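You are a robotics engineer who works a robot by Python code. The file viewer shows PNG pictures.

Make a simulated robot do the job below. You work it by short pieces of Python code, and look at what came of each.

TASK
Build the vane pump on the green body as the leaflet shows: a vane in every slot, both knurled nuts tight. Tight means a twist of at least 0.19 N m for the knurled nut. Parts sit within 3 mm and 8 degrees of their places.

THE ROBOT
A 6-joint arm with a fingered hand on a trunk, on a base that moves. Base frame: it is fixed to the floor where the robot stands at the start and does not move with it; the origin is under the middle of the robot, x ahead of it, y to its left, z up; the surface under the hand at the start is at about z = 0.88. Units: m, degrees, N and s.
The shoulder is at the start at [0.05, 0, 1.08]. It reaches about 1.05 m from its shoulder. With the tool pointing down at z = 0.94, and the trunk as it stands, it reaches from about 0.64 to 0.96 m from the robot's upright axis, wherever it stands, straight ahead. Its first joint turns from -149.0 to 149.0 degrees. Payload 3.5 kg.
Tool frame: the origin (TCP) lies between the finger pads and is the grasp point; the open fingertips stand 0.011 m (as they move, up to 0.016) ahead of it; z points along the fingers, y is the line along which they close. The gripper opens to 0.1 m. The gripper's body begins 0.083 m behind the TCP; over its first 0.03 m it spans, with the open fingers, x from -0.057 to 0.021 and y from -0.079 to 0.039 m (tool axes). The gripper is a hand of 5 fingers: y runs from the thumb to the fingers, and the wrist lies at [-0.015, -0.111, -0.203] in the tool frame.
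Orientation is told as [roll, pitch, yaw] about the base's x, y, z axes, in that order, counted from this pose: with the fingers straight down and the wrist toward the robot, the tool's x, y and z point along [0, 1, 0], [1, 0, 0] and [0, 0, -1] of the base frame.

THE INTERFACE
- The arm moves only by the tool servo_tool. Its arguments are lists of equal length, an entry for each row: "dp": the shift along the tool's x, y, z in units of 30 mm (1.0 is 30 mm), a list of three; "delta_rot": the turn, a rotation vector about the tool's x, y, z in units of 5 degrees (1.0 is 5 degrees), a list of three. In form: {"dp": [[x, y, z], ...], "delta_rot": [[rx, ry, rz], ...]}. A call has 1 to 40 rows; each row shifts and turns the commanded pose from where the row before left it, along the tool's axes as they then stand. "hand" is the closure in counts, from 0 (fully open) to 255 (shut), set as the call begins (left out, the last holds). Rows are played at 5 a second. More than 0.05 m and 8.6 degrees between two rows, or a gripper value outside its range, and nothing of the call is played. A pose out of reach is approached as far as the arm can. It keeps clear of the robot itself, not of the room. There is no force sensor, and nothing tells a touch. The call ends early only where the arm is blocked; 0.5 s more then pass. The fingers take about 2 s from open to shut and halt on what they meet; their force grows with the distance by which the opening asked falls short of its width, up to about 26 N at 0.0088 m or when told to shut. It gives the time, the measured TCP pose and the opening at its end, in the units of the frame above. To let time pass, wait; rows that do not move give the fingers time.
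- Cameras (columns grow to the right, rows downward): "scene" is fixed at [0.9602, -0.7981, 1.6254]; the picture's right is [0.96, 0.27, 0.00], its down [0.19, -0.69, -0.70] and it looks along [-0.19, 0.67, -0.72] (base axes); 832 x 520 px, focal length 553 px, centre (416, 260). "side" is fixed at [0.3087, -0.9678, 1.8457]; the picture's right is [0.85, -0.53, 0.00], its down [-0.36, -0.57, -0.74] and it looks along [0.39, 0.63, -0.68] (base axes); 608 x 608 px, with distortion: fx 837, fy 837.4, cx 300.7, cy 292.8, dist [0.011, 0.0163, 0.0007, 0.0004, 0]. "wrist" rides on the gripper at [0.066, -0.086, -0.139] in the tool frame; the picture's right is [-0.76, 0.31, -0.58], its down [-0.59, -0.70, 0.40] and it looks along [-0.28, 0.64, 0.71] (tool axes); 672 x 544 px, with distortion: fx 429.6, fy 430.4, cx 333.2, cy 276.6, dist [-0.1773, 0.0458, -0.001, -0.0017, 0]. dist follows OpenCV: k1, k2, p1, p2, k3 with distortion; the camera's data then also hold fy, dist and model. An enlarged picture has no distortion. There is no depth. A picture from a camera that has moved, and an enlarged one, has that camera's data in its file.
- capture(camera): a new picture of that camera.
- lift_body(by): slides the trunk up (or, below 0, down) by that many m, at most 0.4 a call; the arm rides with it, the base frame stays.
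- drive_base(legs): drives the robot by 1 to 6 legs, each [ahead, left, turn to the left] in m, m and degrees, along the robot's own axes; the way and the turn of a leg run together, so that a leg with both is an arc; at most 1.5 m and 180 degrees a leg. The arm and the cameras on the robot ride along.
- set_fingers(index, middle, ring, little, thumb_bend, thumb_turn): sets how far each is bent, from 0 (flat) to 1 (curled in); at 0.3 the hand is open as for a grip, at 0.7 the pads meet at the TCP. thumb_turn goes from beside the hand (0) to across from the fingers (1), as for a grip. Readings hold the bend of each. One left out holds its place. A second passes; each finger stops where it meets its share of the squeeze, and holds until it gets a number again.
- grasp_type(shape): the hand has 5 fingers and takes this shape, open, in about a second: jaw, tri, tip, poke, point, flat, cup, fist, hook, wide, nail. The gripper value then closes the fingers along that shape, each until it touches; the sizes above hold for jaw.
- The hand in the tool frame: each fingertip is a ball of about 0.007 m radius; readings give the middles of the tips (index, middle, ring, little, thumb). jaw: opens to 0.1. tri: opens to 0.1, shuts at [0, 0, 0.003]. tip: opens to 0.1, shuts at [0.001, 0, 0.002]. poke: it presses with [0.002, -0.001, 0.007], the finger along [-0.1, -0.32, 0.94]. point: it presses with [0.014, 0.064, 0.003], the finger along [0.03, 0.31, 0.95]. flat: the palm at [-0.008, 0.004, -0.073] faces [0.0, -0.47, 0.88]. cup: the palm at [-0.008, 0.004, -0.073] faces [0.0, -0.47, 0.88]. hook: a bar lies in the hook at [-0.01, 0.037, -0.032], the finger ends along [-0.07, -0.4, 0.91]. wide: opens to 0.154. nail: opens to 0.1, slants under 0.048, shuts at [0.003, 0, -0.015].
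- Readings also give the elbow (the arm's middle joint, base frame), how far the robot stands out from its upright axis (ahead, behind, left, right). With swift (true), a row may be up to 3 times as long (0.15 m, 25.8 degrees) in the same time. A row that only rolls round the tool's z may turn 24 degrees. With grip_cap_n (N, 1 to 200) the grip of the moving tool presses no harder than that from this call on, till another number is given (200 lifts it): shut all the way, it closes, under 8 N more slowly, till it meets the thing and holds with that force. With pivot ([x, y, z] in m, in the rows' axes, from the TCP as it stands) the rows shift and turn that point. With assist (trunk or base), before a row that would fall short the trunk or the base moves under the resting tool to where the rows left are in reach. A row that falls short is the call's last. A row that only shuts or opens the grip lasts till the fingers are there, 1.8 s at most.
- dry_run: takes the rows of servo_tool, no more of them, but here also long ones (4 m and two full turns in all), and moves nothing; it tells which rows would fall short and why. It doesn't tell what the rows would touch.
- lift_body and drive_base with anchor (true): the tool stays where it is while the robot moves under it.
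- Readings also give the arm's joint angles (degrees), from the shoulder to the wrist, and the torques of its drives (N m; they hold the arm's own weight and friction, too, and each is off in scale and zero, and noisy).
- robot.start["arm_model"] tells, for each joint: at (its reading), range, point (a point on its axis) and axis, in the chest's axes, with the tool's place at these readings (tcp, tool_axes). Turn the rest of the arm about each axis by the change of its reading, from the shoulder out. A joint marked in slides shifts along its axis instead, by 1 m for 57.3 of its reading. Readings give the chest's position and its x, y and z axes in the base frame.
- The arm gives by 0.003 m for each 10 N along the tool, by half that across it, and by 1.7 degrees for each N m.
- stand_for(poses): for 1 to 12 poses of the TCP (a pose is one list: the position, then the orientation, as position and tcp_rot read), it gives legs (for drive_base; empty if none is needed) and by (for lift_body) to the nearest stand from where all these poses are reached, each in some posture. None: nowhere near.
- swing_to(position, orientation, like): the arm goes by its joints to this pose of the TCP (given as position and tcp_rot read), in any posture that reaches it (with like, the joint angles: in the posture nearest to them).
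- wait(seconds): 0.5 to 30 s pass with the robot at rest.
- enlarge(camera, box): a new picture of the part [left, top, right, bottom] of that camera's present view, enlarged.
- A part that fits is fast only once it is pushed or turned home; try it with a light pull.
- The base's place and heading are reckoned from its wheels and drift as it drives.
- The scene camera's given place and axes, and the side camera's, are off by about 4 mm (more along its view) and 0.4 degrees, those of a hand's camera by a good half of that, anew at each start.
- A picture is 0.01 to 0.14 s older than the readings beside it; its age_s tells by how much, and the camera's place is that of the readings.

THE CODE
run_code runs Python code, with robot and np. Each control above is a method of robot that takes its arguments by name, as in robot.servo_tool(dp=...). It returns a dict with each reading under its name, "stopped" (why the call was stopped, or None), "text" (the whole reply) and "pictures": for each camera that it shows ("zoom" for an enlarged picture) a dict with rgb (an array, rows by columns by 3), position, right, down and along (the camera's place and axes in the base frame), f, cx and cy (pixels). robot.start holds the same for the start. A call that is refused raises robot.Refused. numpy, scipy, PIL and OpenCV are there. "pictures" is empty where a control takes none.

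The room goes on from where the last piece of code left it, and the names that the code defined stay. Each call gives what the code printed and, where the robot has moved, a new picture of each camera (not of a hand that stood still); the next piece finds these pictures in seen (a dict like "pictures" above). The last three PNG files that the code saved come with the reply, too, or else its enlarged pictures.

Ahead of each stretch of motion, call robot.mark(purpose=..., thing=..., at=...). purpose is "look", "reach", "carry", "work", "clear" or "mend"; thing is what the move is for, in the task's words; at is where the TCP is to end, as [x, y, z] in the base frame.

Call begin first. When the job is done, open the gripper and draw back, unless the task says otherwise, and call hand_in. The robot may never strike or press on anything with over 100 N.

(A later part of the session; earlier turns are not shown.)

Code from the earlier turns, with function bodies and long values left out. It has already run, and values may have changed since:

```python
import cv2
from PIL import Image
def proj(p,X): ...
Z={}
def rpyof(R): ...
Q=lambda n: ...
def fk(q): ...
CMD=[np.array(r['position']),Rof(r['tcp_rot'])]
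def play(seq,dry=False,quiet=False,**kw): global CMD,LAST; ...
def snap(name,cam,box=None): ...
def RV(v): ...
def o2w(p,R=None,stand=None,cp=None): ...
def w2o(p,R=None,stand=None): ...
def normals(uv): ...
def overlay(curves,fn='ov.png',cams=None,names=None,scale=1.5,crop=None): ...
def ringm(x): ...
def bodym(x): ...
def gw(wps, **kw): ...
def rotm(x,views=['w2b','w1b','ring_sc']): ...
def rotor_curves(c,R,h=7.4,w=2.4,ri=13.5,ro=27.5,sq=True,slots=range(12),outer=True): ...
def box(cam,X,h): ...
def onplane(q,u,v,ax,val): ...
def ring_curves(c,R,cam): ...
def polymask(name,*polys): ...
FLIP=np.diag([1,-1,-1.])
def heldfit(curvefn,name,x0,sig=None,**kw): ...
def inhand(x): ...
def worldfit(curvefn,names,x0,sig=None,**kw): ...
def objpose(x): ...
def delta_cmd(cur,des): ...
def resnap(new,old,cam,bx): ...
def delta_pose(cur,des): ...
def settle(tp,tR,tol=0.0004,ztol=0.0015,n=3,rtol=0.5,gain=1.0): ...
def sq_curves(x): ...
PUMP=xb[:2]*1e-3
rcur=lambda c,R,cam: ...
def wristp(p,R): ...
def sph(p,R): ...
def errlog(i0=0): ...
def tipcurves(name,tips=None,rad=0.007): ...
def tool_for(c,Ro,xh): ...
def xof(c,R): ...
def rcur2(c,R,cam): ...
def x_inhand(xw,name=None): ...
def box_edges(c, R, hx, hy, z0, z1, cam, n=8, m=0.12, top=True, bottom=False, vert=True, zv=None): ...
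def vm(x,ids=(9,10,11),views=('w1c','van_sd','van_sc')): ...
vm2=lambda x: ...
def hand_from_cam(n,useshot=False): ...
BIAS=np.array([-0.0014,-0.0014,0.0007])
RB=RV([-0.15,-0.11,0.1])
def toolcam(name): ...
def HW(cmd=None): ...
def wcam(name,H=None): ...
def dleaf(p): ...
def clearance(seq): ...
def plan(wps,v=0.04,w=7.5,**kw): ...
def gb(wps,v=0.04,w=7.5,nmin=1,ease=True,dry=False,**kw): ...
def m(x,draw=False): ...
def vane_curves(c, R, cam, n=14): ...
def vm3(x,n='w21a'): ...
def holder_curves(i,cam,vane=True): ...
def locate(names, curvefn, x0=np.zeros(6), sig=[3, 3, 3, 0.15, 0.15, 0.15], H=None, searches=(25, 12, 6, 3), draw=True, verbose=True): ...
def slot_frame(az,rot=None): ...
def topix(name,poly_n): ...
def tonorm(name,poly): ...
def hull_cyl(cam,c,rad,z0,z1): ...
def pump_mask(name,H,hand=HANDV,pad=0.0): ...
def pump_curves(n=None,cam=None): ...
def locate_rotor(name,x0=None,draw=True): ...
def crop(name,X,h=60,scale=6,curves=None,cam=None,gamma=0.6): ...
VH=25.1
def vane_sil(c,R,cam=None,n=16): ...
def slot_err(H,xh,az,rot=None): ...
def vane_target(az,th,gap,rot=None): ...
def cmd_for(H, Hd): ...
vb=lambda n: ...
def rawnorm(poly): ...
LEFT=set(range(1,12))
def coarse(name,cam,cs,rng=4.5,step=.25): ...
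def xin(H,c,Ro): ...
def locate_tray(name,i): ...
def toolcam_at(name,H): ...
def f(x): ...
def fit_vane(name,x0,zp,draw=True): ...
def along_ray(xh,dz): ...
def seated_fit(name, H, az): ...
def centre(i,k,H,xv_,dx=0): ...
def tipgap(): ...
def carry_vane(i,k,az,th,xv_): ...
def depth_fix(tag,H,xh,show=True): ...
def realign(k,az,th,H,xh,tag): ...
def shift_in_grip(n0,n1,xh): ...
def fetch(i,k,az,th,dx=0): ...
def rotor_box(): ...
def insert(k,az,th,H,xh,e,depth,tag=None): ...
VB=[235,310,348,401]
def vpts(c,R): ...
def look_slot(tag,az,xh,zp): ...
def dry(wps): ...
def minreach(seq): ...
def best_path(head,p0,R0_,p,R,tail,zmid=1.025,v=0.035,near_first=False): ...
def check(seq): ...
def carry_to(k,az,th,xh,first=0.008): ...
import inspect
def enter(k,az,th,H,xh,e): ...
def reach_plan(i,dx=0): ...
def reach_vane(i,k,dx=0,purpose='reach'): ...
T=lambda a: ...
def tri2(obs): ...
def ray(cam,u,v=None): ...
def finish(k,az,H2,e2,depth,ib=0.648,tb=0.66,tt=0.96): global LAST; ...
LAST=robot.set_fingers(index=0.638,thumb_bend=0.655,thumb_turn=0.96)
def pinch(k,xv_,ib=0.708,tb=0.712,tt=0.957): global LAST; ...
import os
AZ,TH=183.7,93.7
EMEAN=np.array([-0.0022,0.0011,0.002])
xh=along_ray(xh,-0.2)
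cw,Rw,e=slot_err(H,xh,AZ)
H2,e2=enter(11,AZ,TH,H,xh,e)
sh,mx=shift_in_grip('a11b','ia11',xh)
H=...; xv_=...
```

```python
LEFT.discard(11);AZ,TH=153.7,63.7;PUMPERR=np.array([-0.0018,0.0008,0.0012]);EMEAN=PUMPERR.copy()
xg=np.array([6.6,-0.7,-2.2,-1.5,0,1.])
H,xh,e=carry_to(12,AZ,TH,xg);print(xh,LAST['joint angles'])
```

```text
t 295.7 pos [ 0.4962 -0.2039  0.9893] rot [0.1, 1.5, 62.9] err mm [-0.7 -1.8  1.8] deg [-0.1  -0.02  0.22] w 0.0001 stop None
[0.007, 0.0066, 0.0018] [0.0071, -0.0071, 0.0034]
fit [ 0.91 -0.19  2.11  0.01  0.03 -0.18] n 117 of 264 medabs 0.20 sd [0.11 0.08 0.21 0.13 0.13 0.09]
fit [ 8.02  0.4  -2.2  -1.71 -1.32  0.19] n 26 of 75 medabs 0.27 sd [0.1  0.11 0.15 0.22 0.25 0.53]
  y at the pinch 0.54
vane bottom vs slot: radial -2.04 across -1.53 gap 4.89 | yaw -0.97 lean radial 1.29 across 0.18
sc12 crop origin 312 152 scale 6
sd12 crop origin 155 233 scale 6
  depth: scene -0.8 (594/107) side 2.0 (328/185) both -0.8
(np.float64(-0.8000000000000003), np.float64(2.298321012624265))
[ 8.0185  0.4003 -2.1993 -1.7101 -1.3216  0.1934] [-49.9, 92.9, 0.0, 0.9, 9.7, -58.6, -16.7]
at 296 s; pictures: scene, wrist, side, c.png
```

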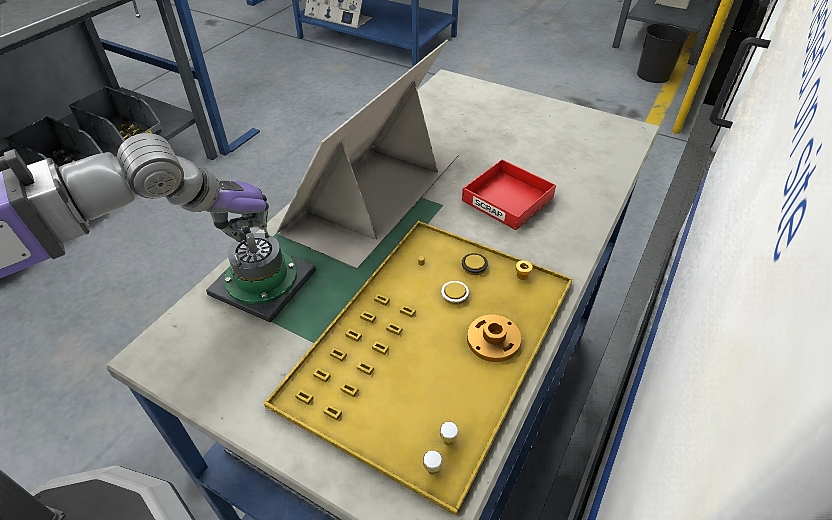

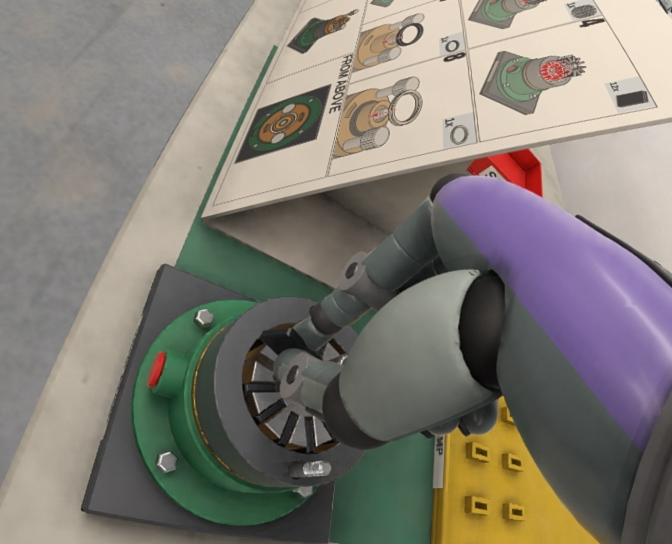

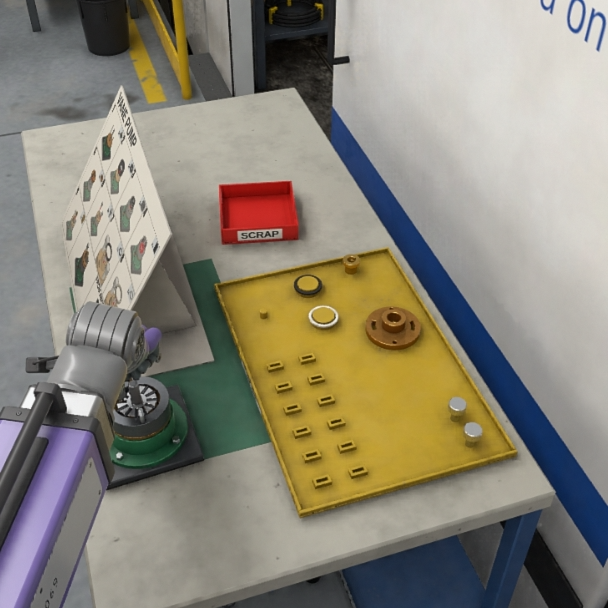

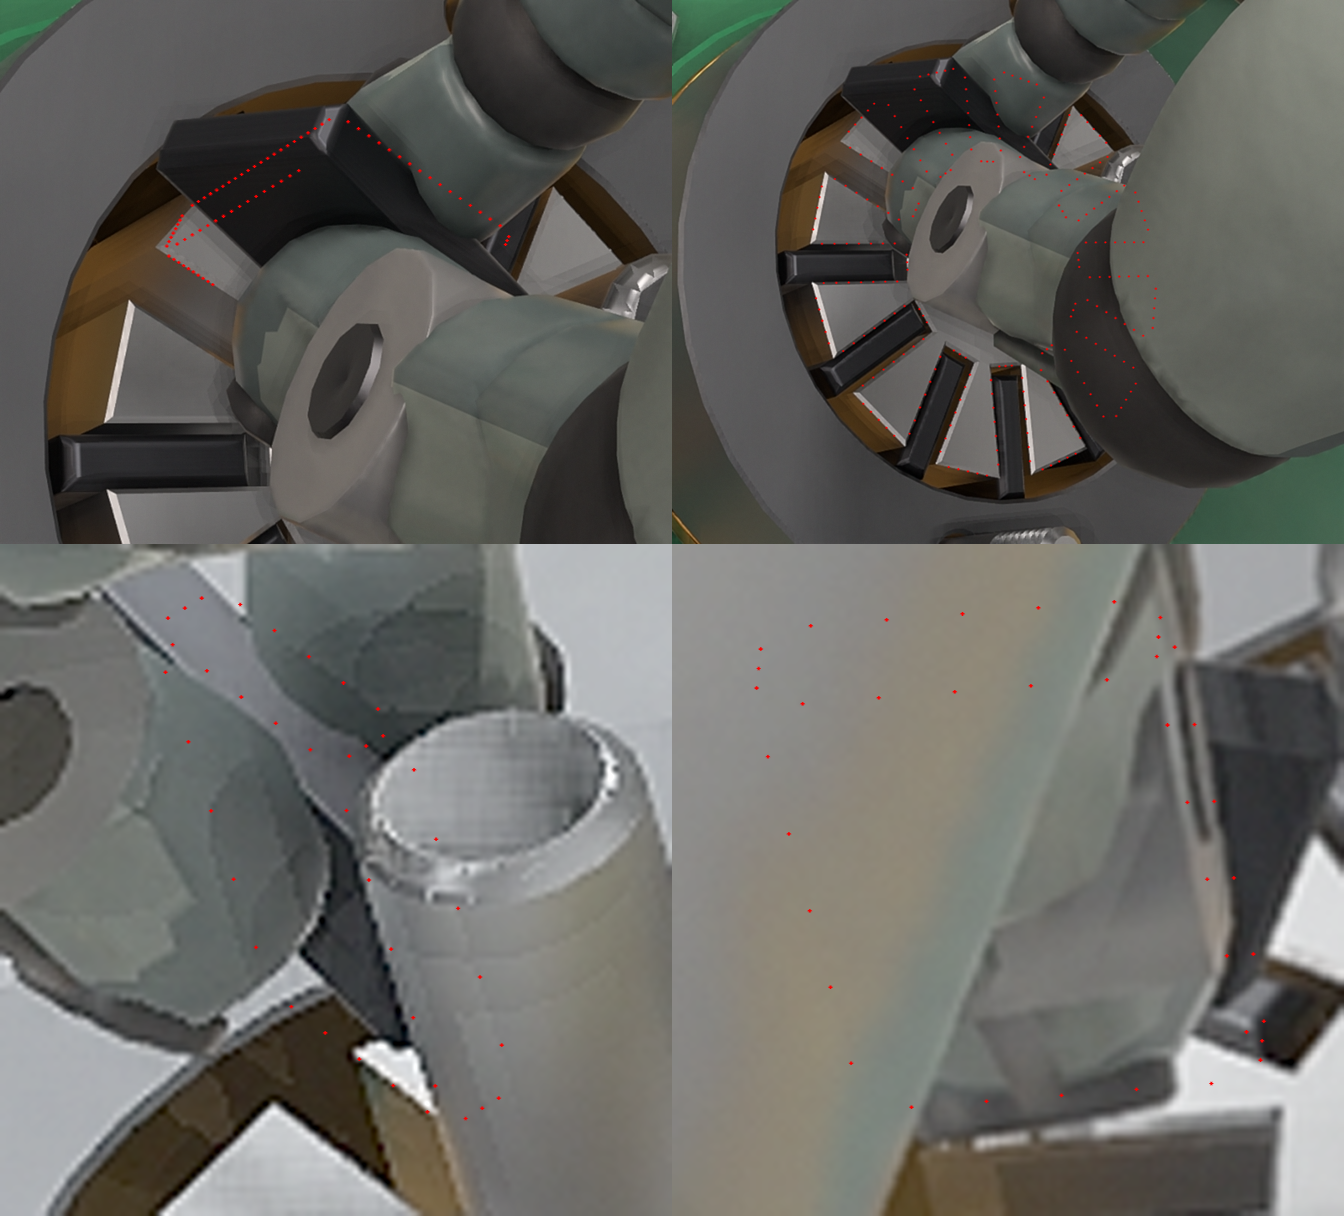

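```python
X=H[0]+H[1]@np.array([0.006,0,0.005])
snap('m_sc','scene',box('scene',X,70));snap('m_sd','side',box('side',X,51));snap('m_w','wrist',[225,295,355,400])
Image.fromarray(np.hstack([crop(n,X,110,4) for n in('m_sc','m_sd')])).save('c.png')
im=(255*(Z['m_w']['rgb']/255.)**0.55).astype(np.uint8);Image.fromarray(cv2.resize(im,None,fx=2,fy=2,interpolation=cv2.INTER_CUBIC)).save('d.png')
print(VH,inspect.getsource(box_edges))
```

```text
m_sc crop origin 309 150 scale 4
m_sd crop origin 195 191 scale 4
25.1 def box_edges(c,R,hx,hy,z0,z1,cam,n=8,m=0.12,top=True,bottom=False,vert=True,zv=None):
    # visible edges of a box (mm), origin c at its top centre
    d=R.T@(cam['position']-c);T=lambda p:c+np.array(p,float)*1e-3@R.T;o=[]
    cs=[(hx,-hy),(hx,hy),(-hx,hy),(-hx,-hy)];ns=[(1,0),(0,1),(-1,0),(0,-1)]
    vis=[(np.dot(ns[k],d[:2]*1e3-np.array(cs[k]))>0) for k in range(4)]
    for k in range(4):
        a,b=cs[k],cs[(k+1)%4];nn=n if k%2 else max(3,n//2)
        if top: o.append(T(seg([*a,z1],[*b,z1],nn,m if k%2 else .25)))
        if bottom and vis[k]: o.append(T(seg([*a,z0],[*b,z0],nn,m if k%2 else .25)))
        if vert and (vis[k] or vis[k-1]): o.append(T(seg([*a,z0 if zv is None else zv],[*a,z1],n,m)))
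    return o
at 296 s; pictures: c.png, d.png
```

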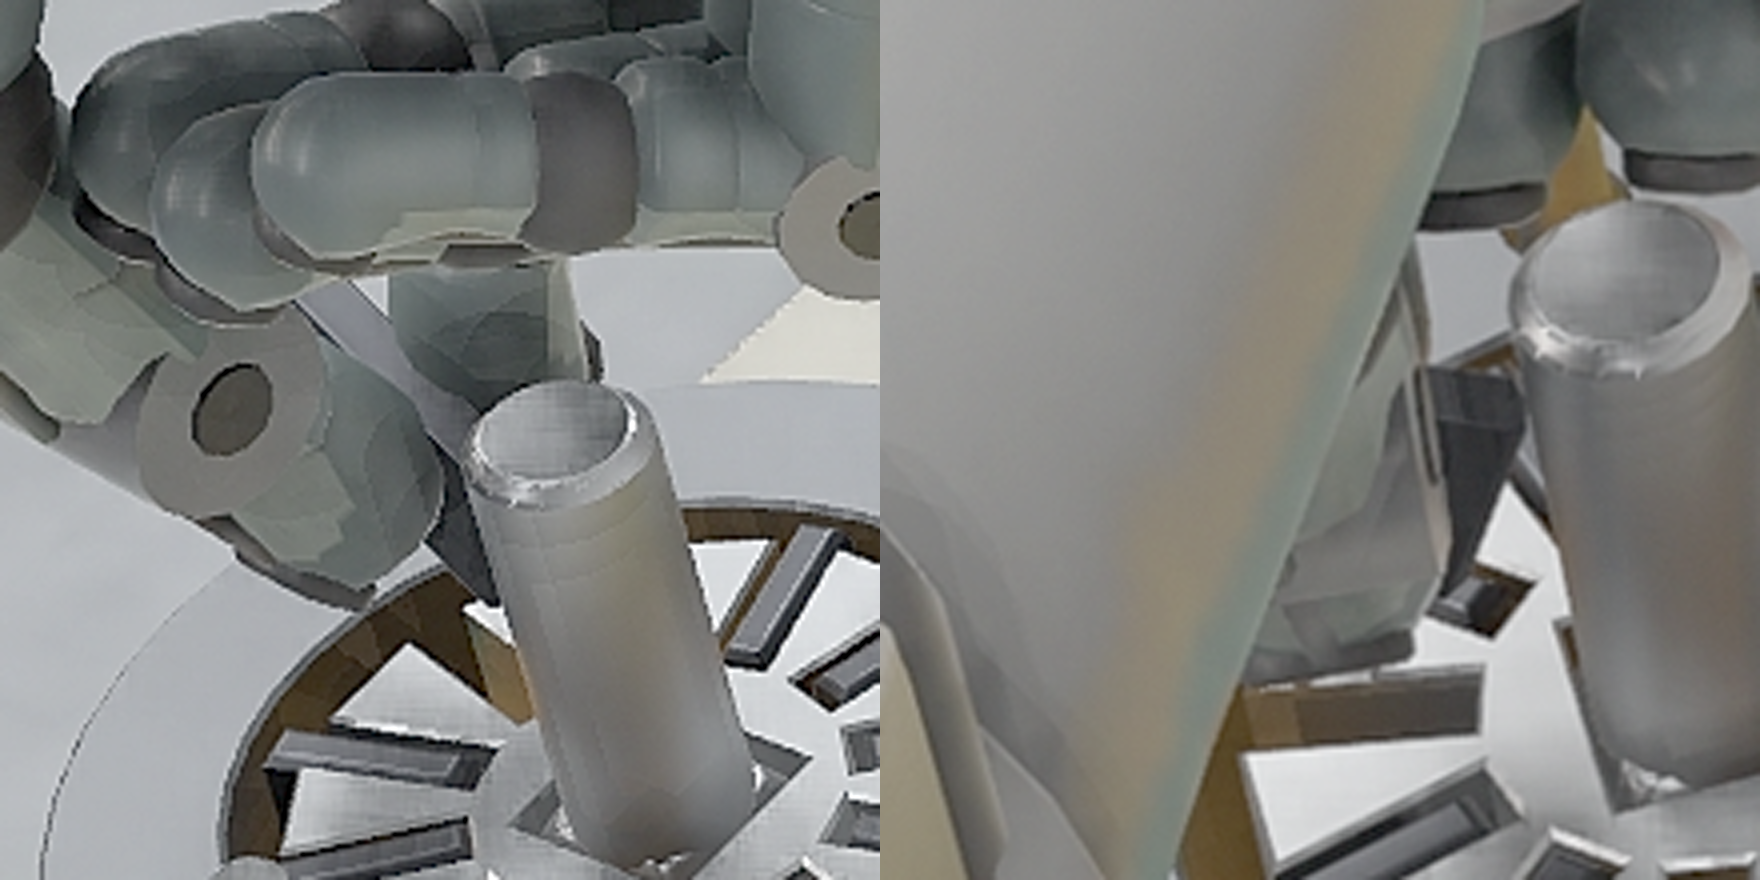

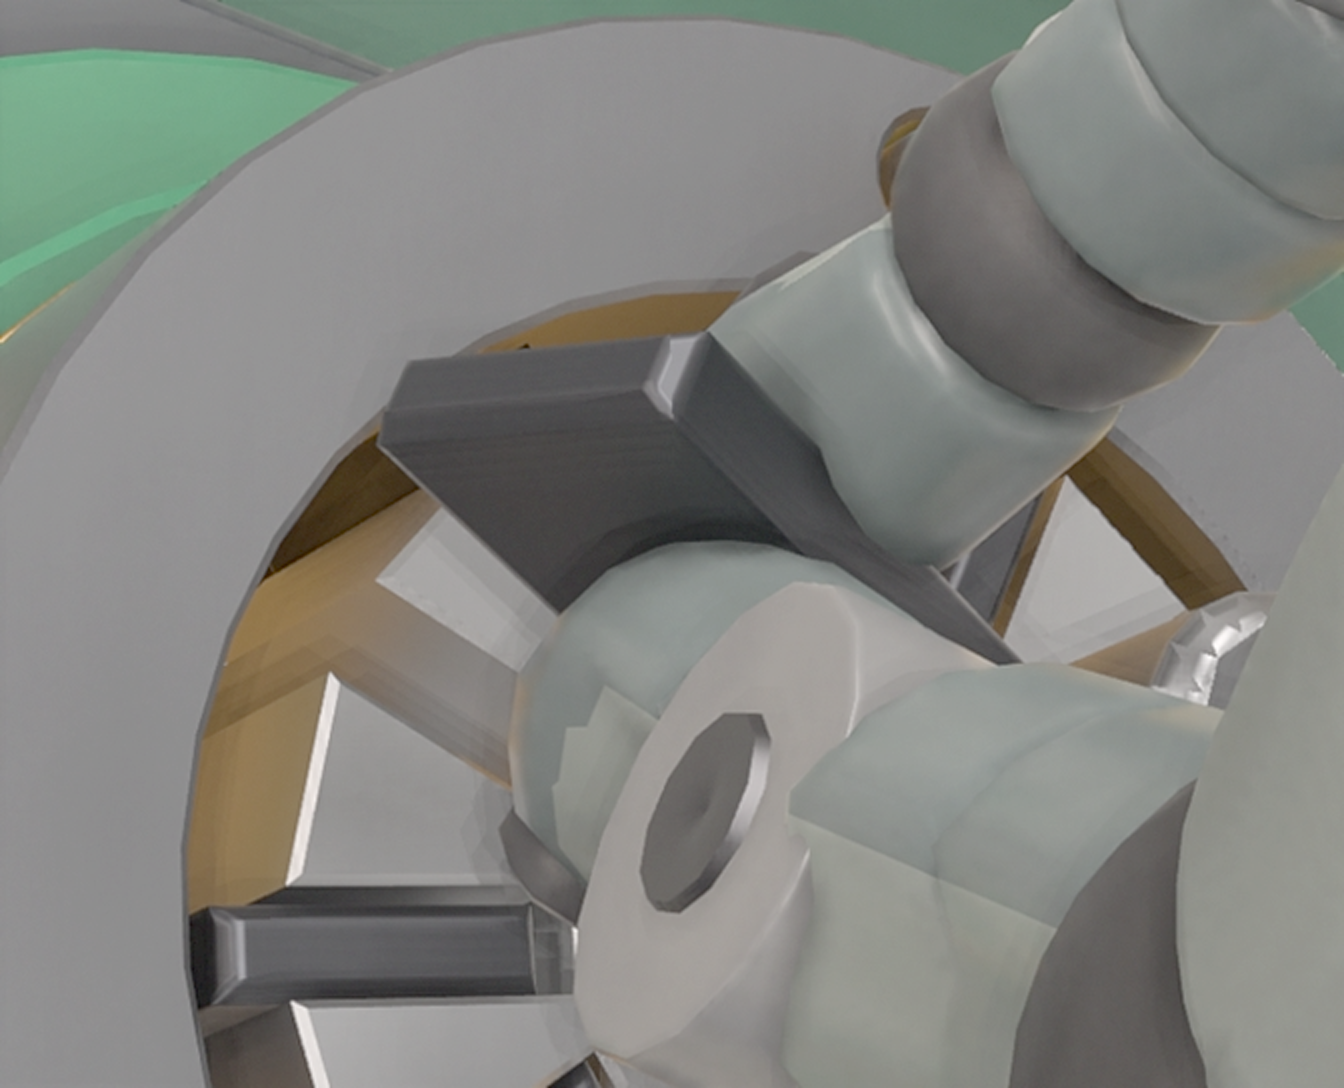

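```python
from scipy.optimize import least_squares
q=toolcam('m_w')
def vpose(x): # centre of the vane, axis angle phi: long axis' direction in the tool's xz plane
    return x[:3]*1e-3,RV([x[3],0,0])@RV([0,0,x[5]])@RV([0,x[4],0])@FLIP
# picked points (d.png is 2x): lines of the silhouette in the wrist picture
L=[('end_far',[(420,359),(560,346),(700,334)]),('low_near',[(385,448),(470,530),(555,608)]),('up_far',[(715,340),(770,395),(935,572),(1015,660)]),('end_low',[(405,366),(385,408)]),('end_near',[(385,442),(520,427),(655,412)])]
def model(x):
    c,R=vpose(x);T=lambda p:c+np.array(p)*1e-3@R.T;hx,hy,hz=7.45,1.92,12.55;ch=0.75
    return {'end_far':T([[-hx,-hy,hz-ch],[hx,-hy,hz-ch]]),'low_near':T([[hx,hy,hz],[hx,hy,-hz]]),'up_far':T([[-hx,-hy,hz],[-hx,-hy,-hz]]),'end_low':T([[hx,-hy,hz-.4],[hx,hy,hz-.4]]),'end_near':T([[-hx,hy,hz-ch],[hx,hy,hz-ch]])}
print(FLIP)
def res(x):
    m=model(x);o=[]
    for n,pts in L:
        a,b=proj(q,m[n]);d=(b-a)/np.linalg.norm(b-a)
        o+=[np.cross(np.r_[d,0],np.r_[np.array(p)/2-a,0])[2] for p in pts]
    c,R=vpose(x);n=R[:,1];yc=-( (np.array([0.007,0,0.0026])-c)@n)/n[1]
    return np.r_[o,(yc*1e3+0.25)/0.1]
for sg in(1,-1):
    def model(x,sg=sg):
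        c,R=vpose(x);T=lambda p:c+(np.array(p)*[1,sg,1])*1e-3@R.T;hx,hy,hz=7.45,1.92,12.55;ch=0.75
        return {'end_far':T([[-hx,-hy,hz-ch],[hx,-hy,hz-ch]]),'low_near':T([[hx,hy,hz],[hx,hy,-hz]]),'up_far':T([[-hx,-hy,hz],[-hx,-hy,-hz]]),'end_low':T([[hx,-hy,hz-.4],[hx,hy,hz-.4]]),'end_near':T([[-hx,hy,hz-ch],[hx,hy,hz-ch]])}
    s=least_squares(res,[3,0,6,-3,-60,0]);print(sg,np.round(s.x,2),np.round(s.fun,1))
    if sg==1 or s.cost<best.cost: best=s
xv=best.x;c,R=vpose(xv)
cs=lambda cam,c,R:box_edges(c+R@[0,0,0.01255],R,7.45,1.92,-25.1,0,cam,n=10,bottom=True)
cw,Rw=H[0]+H[1]@c,H[1]@R
Image.fromarray(np.hstack([crop(n,X,110,4,cs(Q(n),cw,Rw)) for n in('m_sc','m_sd')])).save('c.png')
overlay([('m_w',cv) for cv in cs(q,c,R)],'d.png',cams={'m_w':q},scale=1)
print('corners',[np.round(c*1e3+R@[a,0,b],1) for a in(7.45,-7.45) for b in(12.55,-12.55)]);print('shaft top',np.round(H[1].T@(np.r_[PUMP,0.998]-H[0])*1e3,1))
```

```text
[[ 1.  0.  0.]
 [ 0. -1.  0.]
 [ 0.  0. -1.]]
1 [  8.46  -0.27   6.3   -1.01 -67.48  -3.38] [ 0.4 -0.5 -1.9  0.3  0.4 -1.   0.4 -0.8 -0.4  0.6  0.   0.4 -0.8  0.5  1.7  0. ]
-1 [  7.53  -1.89   5.17  32.07 -74.29   2.7 ] [ 49.3  18.4 -13.    7.6   0.8  -7.3   6.8   2.1  -8.4 -12.8  -6.4 -10.1   5.9 -23.  -51.9  -0.6]
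m_sc crop origin 309 150 scale 4
m_sd crop origin 195 191 scale 4
corners [array([22.9, -1.1,  8.4]), array([-0.3,  0.5, 18. ]), array([17.2, -1. , -5.4]), array([-6. ,  0.5,  4.2])]
shaft top [-12.6  -0.4  -7.6]
at 296 s; pictures: c.png, d.png
```

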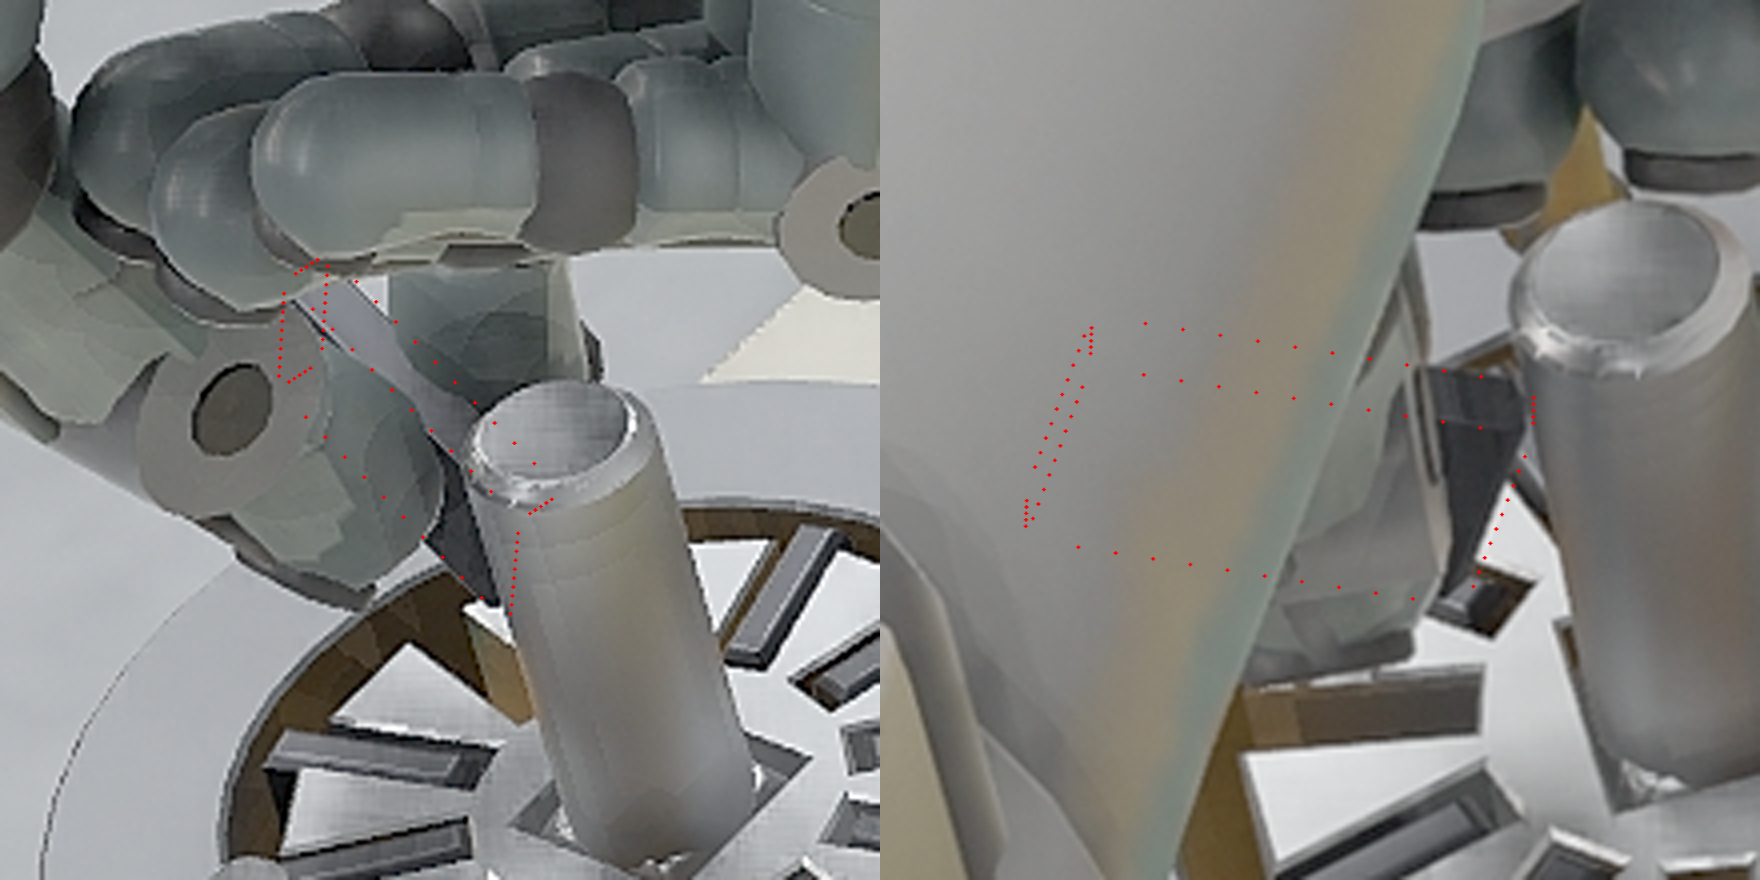

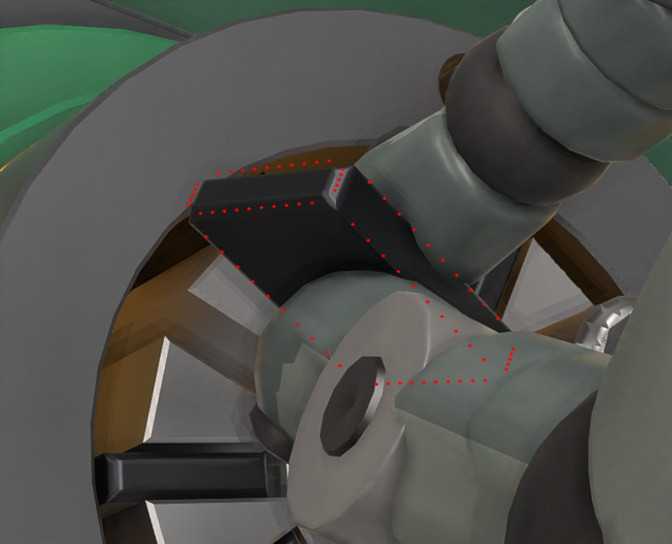

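```python
PV=np.array([7.05,-0.25,2.6])*1e-3
AV=153.7;av=np.array([np.cos(np.radians(AV)),np.sin(np.radians(AV)),0])
Rm=tool_for(np.zeros(3),RV([0,0,AV]),np.array([0,0,0,-1.0,10,-3.0]))[1];print(rpyof(Rm),Rm[:,0])
def piv_pose(al,s,off=11.4,extra=0):
    a=np.radians(al);u=-np.cos(a)*av-np.sin(a)*np.array([0,0,1.]);w=np.sin(a)*av-np.cos(a)*np.array([0,0,1.])
    E=np.r_[PUMP,0.9975]-av*0.0064
    return E-(off-extra)*1e-3*w+s*1e-3*u-Rm@PV,Rm
err=H[0]-HW()[0];p0,R0_=HW();p1,R1=piv_pose(12.5,9);p1=p1+[0,0,0.003]-err*[.5,.5,1]
top=0.998+0.018+0.007
wps=[(p0+av*0.003+[0,0,0.002],R0_),(p0*[1,1,0]+av*0.003+[0,0,top-0.004],R0_),((p0*0.8+p1*0.2)*[1,1,0]+[0,0,top+0.002],R0_),(p1*[1,1,0]-av*0.002+[0,0,top+0.002],Rm),(p1*[1,1,0]+[0,0,top-0.004],Rm),(p1,Rm)]
seq=plan(wps,v=0.010,w=4);seq+= [seq[-1]]
print(len(seq),minreach(seq),clearance(seq))
cv_,Rv_=vpose(xv)
for p,R in seq:
    p,R=o2w(p+BIAS,RB@R);p=p+err;pts=np.array([p+R@(cv_+Rv_@np.array([a,0,b])*1e-3) for a in(7.45,-7.45) for b in np.linspace(-12.55,12.55,26)])
    d=np.hypot(np.maximum(np.linalg.norm(pts[:,:2]-PUMP,axis=1)-0.00674,0),np.maximum(pts[:,2]-0.998,0)).min();print(np.round([(p[:2]-PUMP)@av[:2]*1e3,p[2]*1e3,d*1e3],1),end=' ')
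check(seq)
pi,Ri=tool_for(*vane_target(153.7,63.7,-0.0035),np.array([9,0,-10,-1,10,-3.]));print('\ninsertion',minreach([w2o(pi,Ri)]),clearance([w2o(pi,Ri)]))
```

```text
[-10.001    0.9949  66.6129] [-0.9051  0.3881 -0.1736]
12 0.4967450201635306 (np.float64(0.04961607240348077), (0, 4))
[ 15.6 993.6   2.9] [  15.6 1003.5    3.1] [  15.6 1013.4    8.6] [  14.6 1023.    10.3] [   5.8 1027.1   11.1] [  -4.1 1027.1   11.2] [ -14.  1027.1   13.4] [ -23.8 1027.1   16. ] [ -25.  1023.3   12.2] [ -24.6 1016.4    5.4] [ -24.6 1013.5    2.5] [ -24.6 1013.5    2.5] 
insertion 0.48661356788572846 (np.float64(0.05065108991108528), (0, 4))
at 296 s; pictures: scene, wrist, side
```

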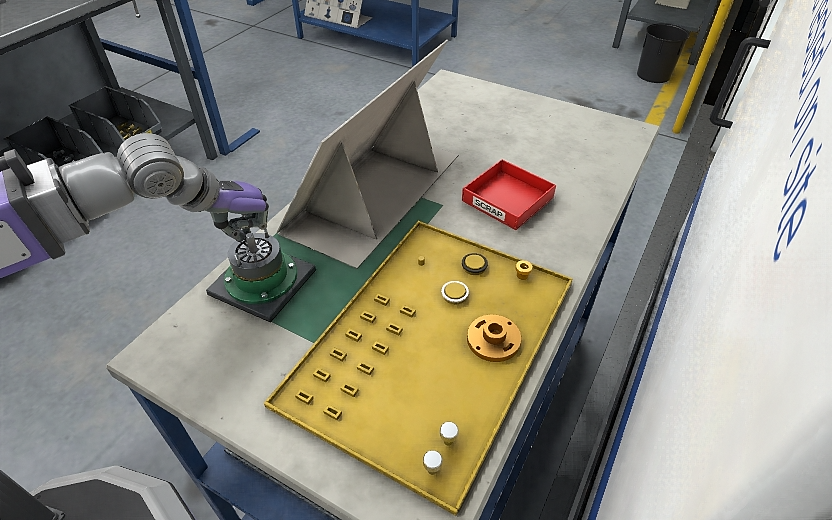

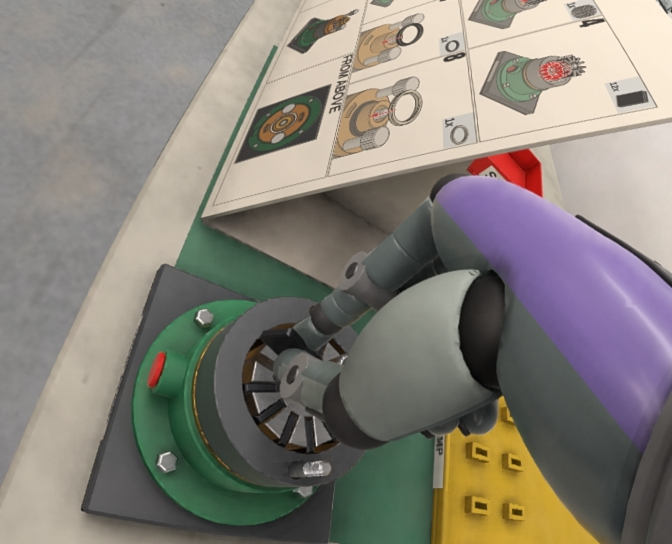

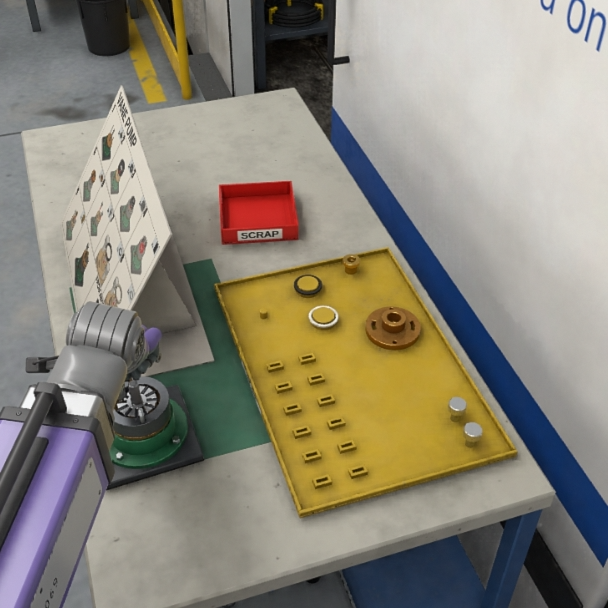

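```python
robot.mark(purpose='mend',thing='vane 12',at=w2o(p1).tolist())
seq=[(CMD[0]+av*0.003,CMD[1])]+seq
r=play(seq);print(r['fingertips'][0],r['fingertips'][4])
def look_m(tag,xv):
    a,b='ma'+tag,'mb'+tag;snap(a,'wrist',VB);snap(b,'wrist',rotor_box())
    snap('sc'+tag,'scene',box('scene',np.r_[PUMP,0.99],70));snap('sd'+tag,'side',box('side',np.r_[PUMP,0.99],51))
    xl,H=locate_rotor(b);show_m(tag,H,xv);return H
def show_m(tag,H,xv):
    a='ma'+tag;c,R=vpose(xv);cw,Rw=H[0]+H[1]@c,H[1]@R;q=toolcam(a)
    overlay([(a,cv) for cv in cs(q,c,R)],'ovv.png',cams={a:q},scale=1)
    top=np.hstack([np.array(Image.open('ovv.png')),np.array(Image.open('ov.png').resize((672,544))) if os.path.exists('ov.png') else Z['mb'+tag]['rgb']])
    bot=np.hstack([crop(n,cw,84,4,cs(Q(n),cw,Rw)) for n in('sc'+tag,'sd'+tag)])
    Image.fromarray(np.vstack([top,bot])).save('c.png')
    for f in('ov.png','ovv.png'):
        if os.path.exists(f): os.remove(f)
H=look_m('m1',xv);print('hand vs wanted',np.round(RV([0,0,AV]).T@(H[0]-piv_pose(12.5,9)[0])*1e3,2))
```

```text
t 298.4 pos [ 0.5306 -0.2169  1.0117] rot [-9.9, 1.1, 66.3] err mm [0.3 1.3 1. ] deg [-0.21  0.02 -0.04] w 0.0001 stop None
[0.007, 0.0066, 0.0018] [0.0071, -0.0071, 0.0034]
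fit [-0.38  1.39  1.85  0.04  0.09 -0.47] n 223 of 264 medabs 0.18 sd [0.09 0.08 0.14 0.1  0.1  0.05]
scm1 crop origin 358 160 scale 4
sdm1 crop origin 279 169 scale 4
hand vs wanted [ 1.41 -0.96  2.74]
at 298 s; pictures: scene, wrist, side, c.png
```

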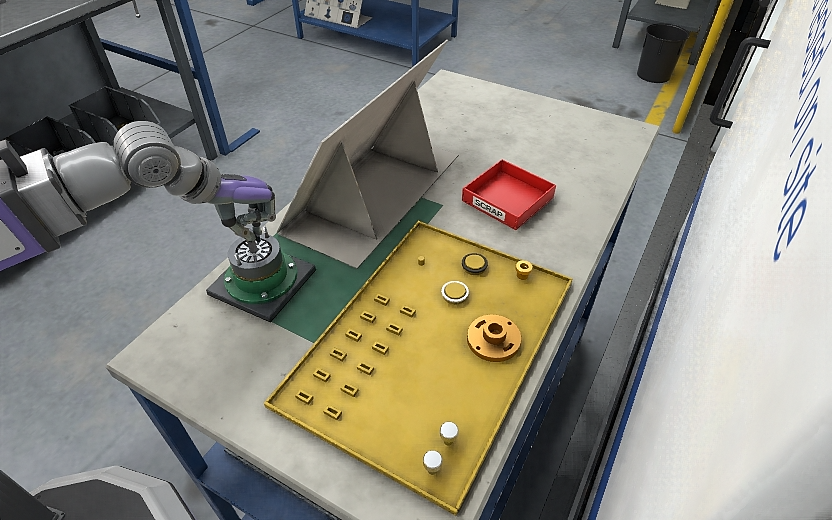

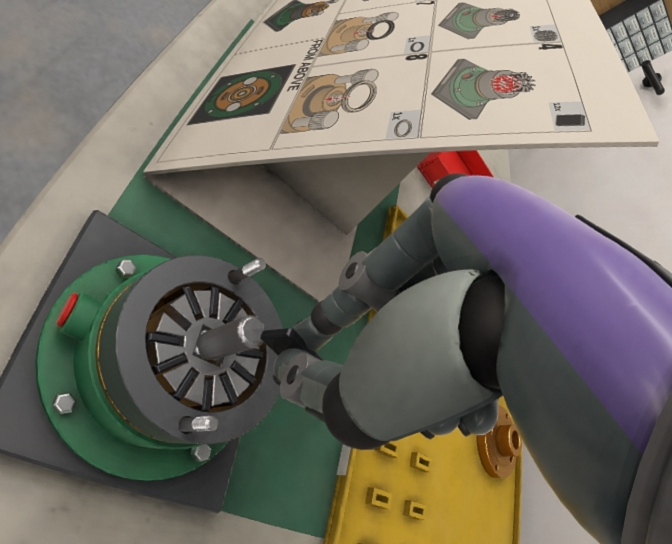

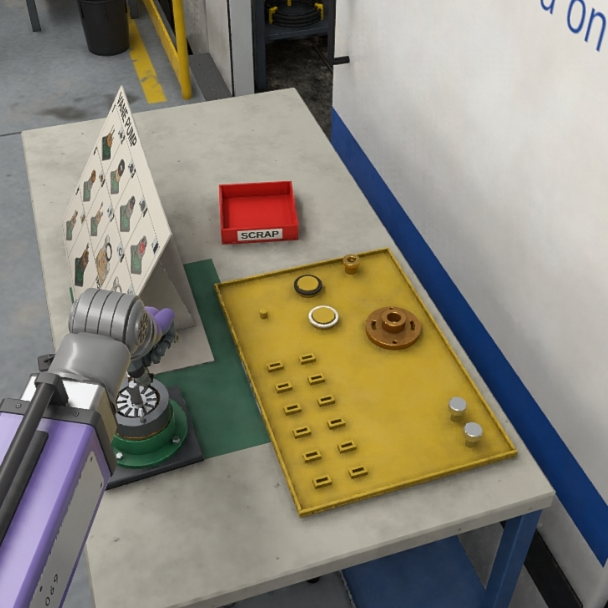

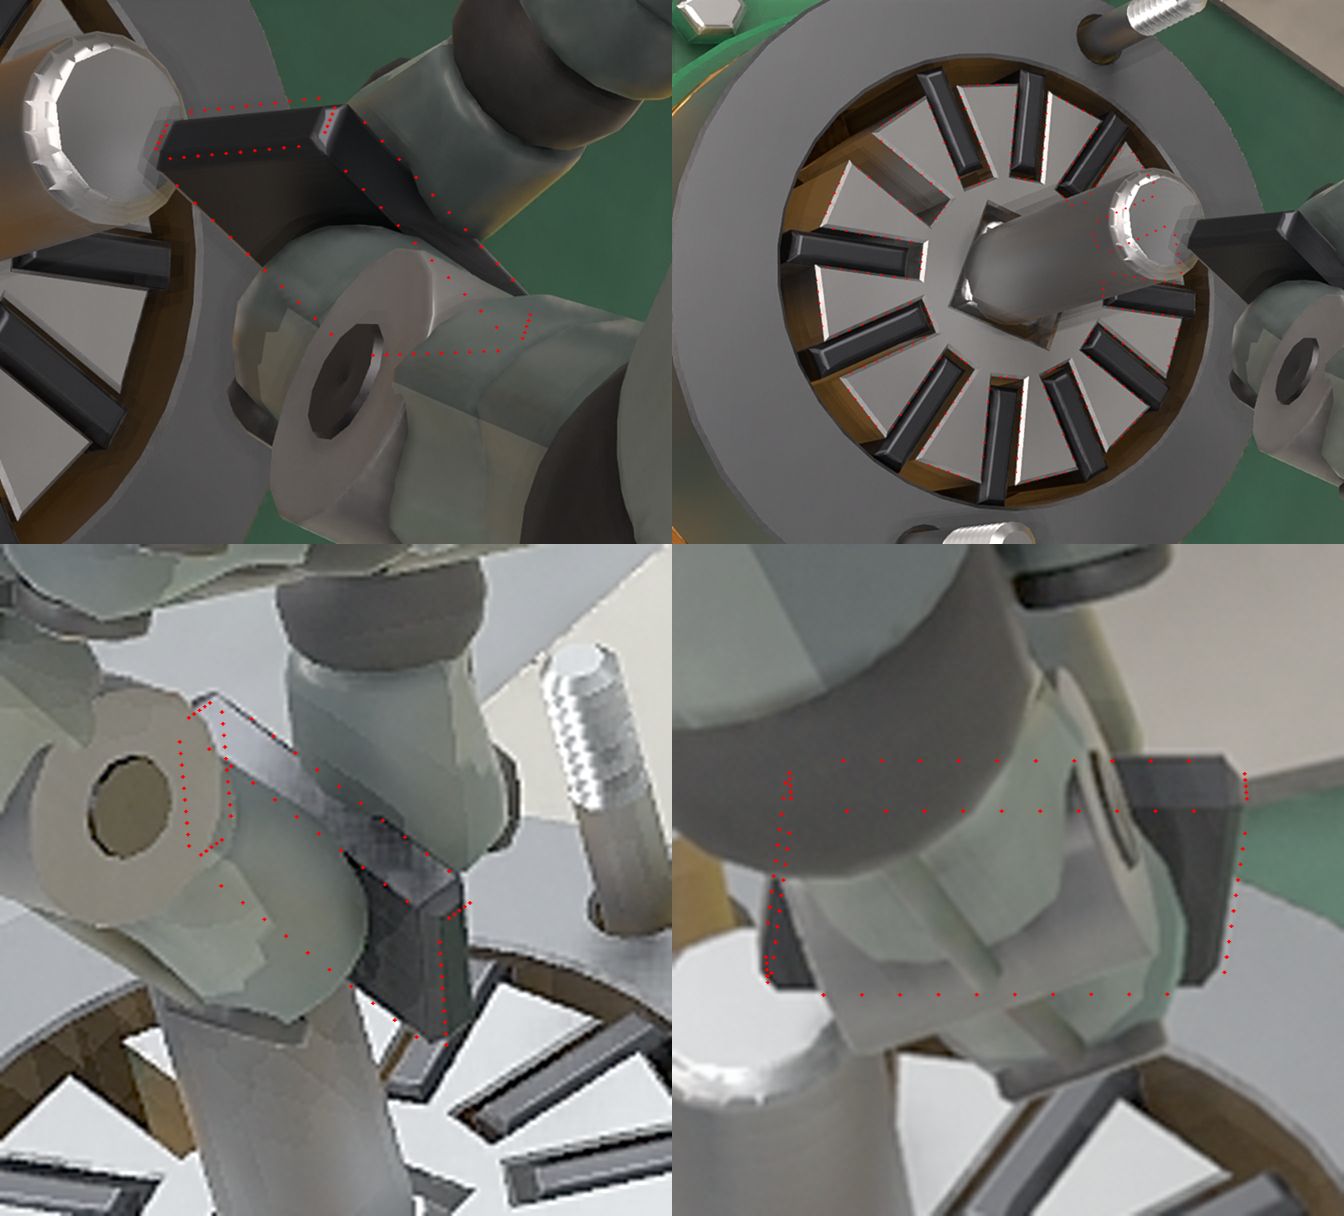

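```python
arc=[cmd_for(H,piv_pose(al,s)) for al,s in[(8,9),(16,9),(24,9.1),(32,9.3),(40,9.5),(48,9.7),(56,9.9),(64,10.1),(72,10.3)]]
arc=[(a_,CMD[1]) for a_,b_ in arc];check(arc)
r=play(arc);print(r['fingertips'][0],r['fingertips'][4])
def vguess(al,slip=(0,0)):
    x=np.array(xv0,float);d=np.radians(al-12.5);v=x[[0,2]]-PV[[0,2]]*1e3
    x[0]=PV[0]*1e3+v[0]*np.cos(d)+v[1]*np.sin(d)+slip[0];x[2]=PV[2]*1e3-v[0]*np.sin(d)+v[1]*np.cos(d)+slip[1];x[4]+=al-12.5;return x
xv0=xv.copy();xv=vguess(72);H=look_m('m2',xv);print('hand vs wanted',np.round(RV([0,0,AV]).T@(H[0]-piv_pose(72,10.3)[0])*1e3,2))
```

```text
t 300.5 pos [ 0.5341 -0.2232  0.9939] rot [-9.8, 1.2, 66.3] err mm [ 0.5 -2.2  1.4] deg [-0.26  0.16 -0.04] w 0.0001 stop None
[0.007, 0.0066, 0.0018] [0.0063, -0.0076, 0.0036]
fit [-0.92 -0.03  2.04  0.05  0.14 -0.47] n 223 of 264 medabs 0.17 sd [0.08 0.05 0.13 0.09 0.1  0.05]
scm2 crop origin 365 207 scale 4
sdm2 crop origin 293 222 scale 4
hand vs wanted [-0.14  1.51  0.19]
at 301 s; pictures: scene, wrist, side, c.png
```

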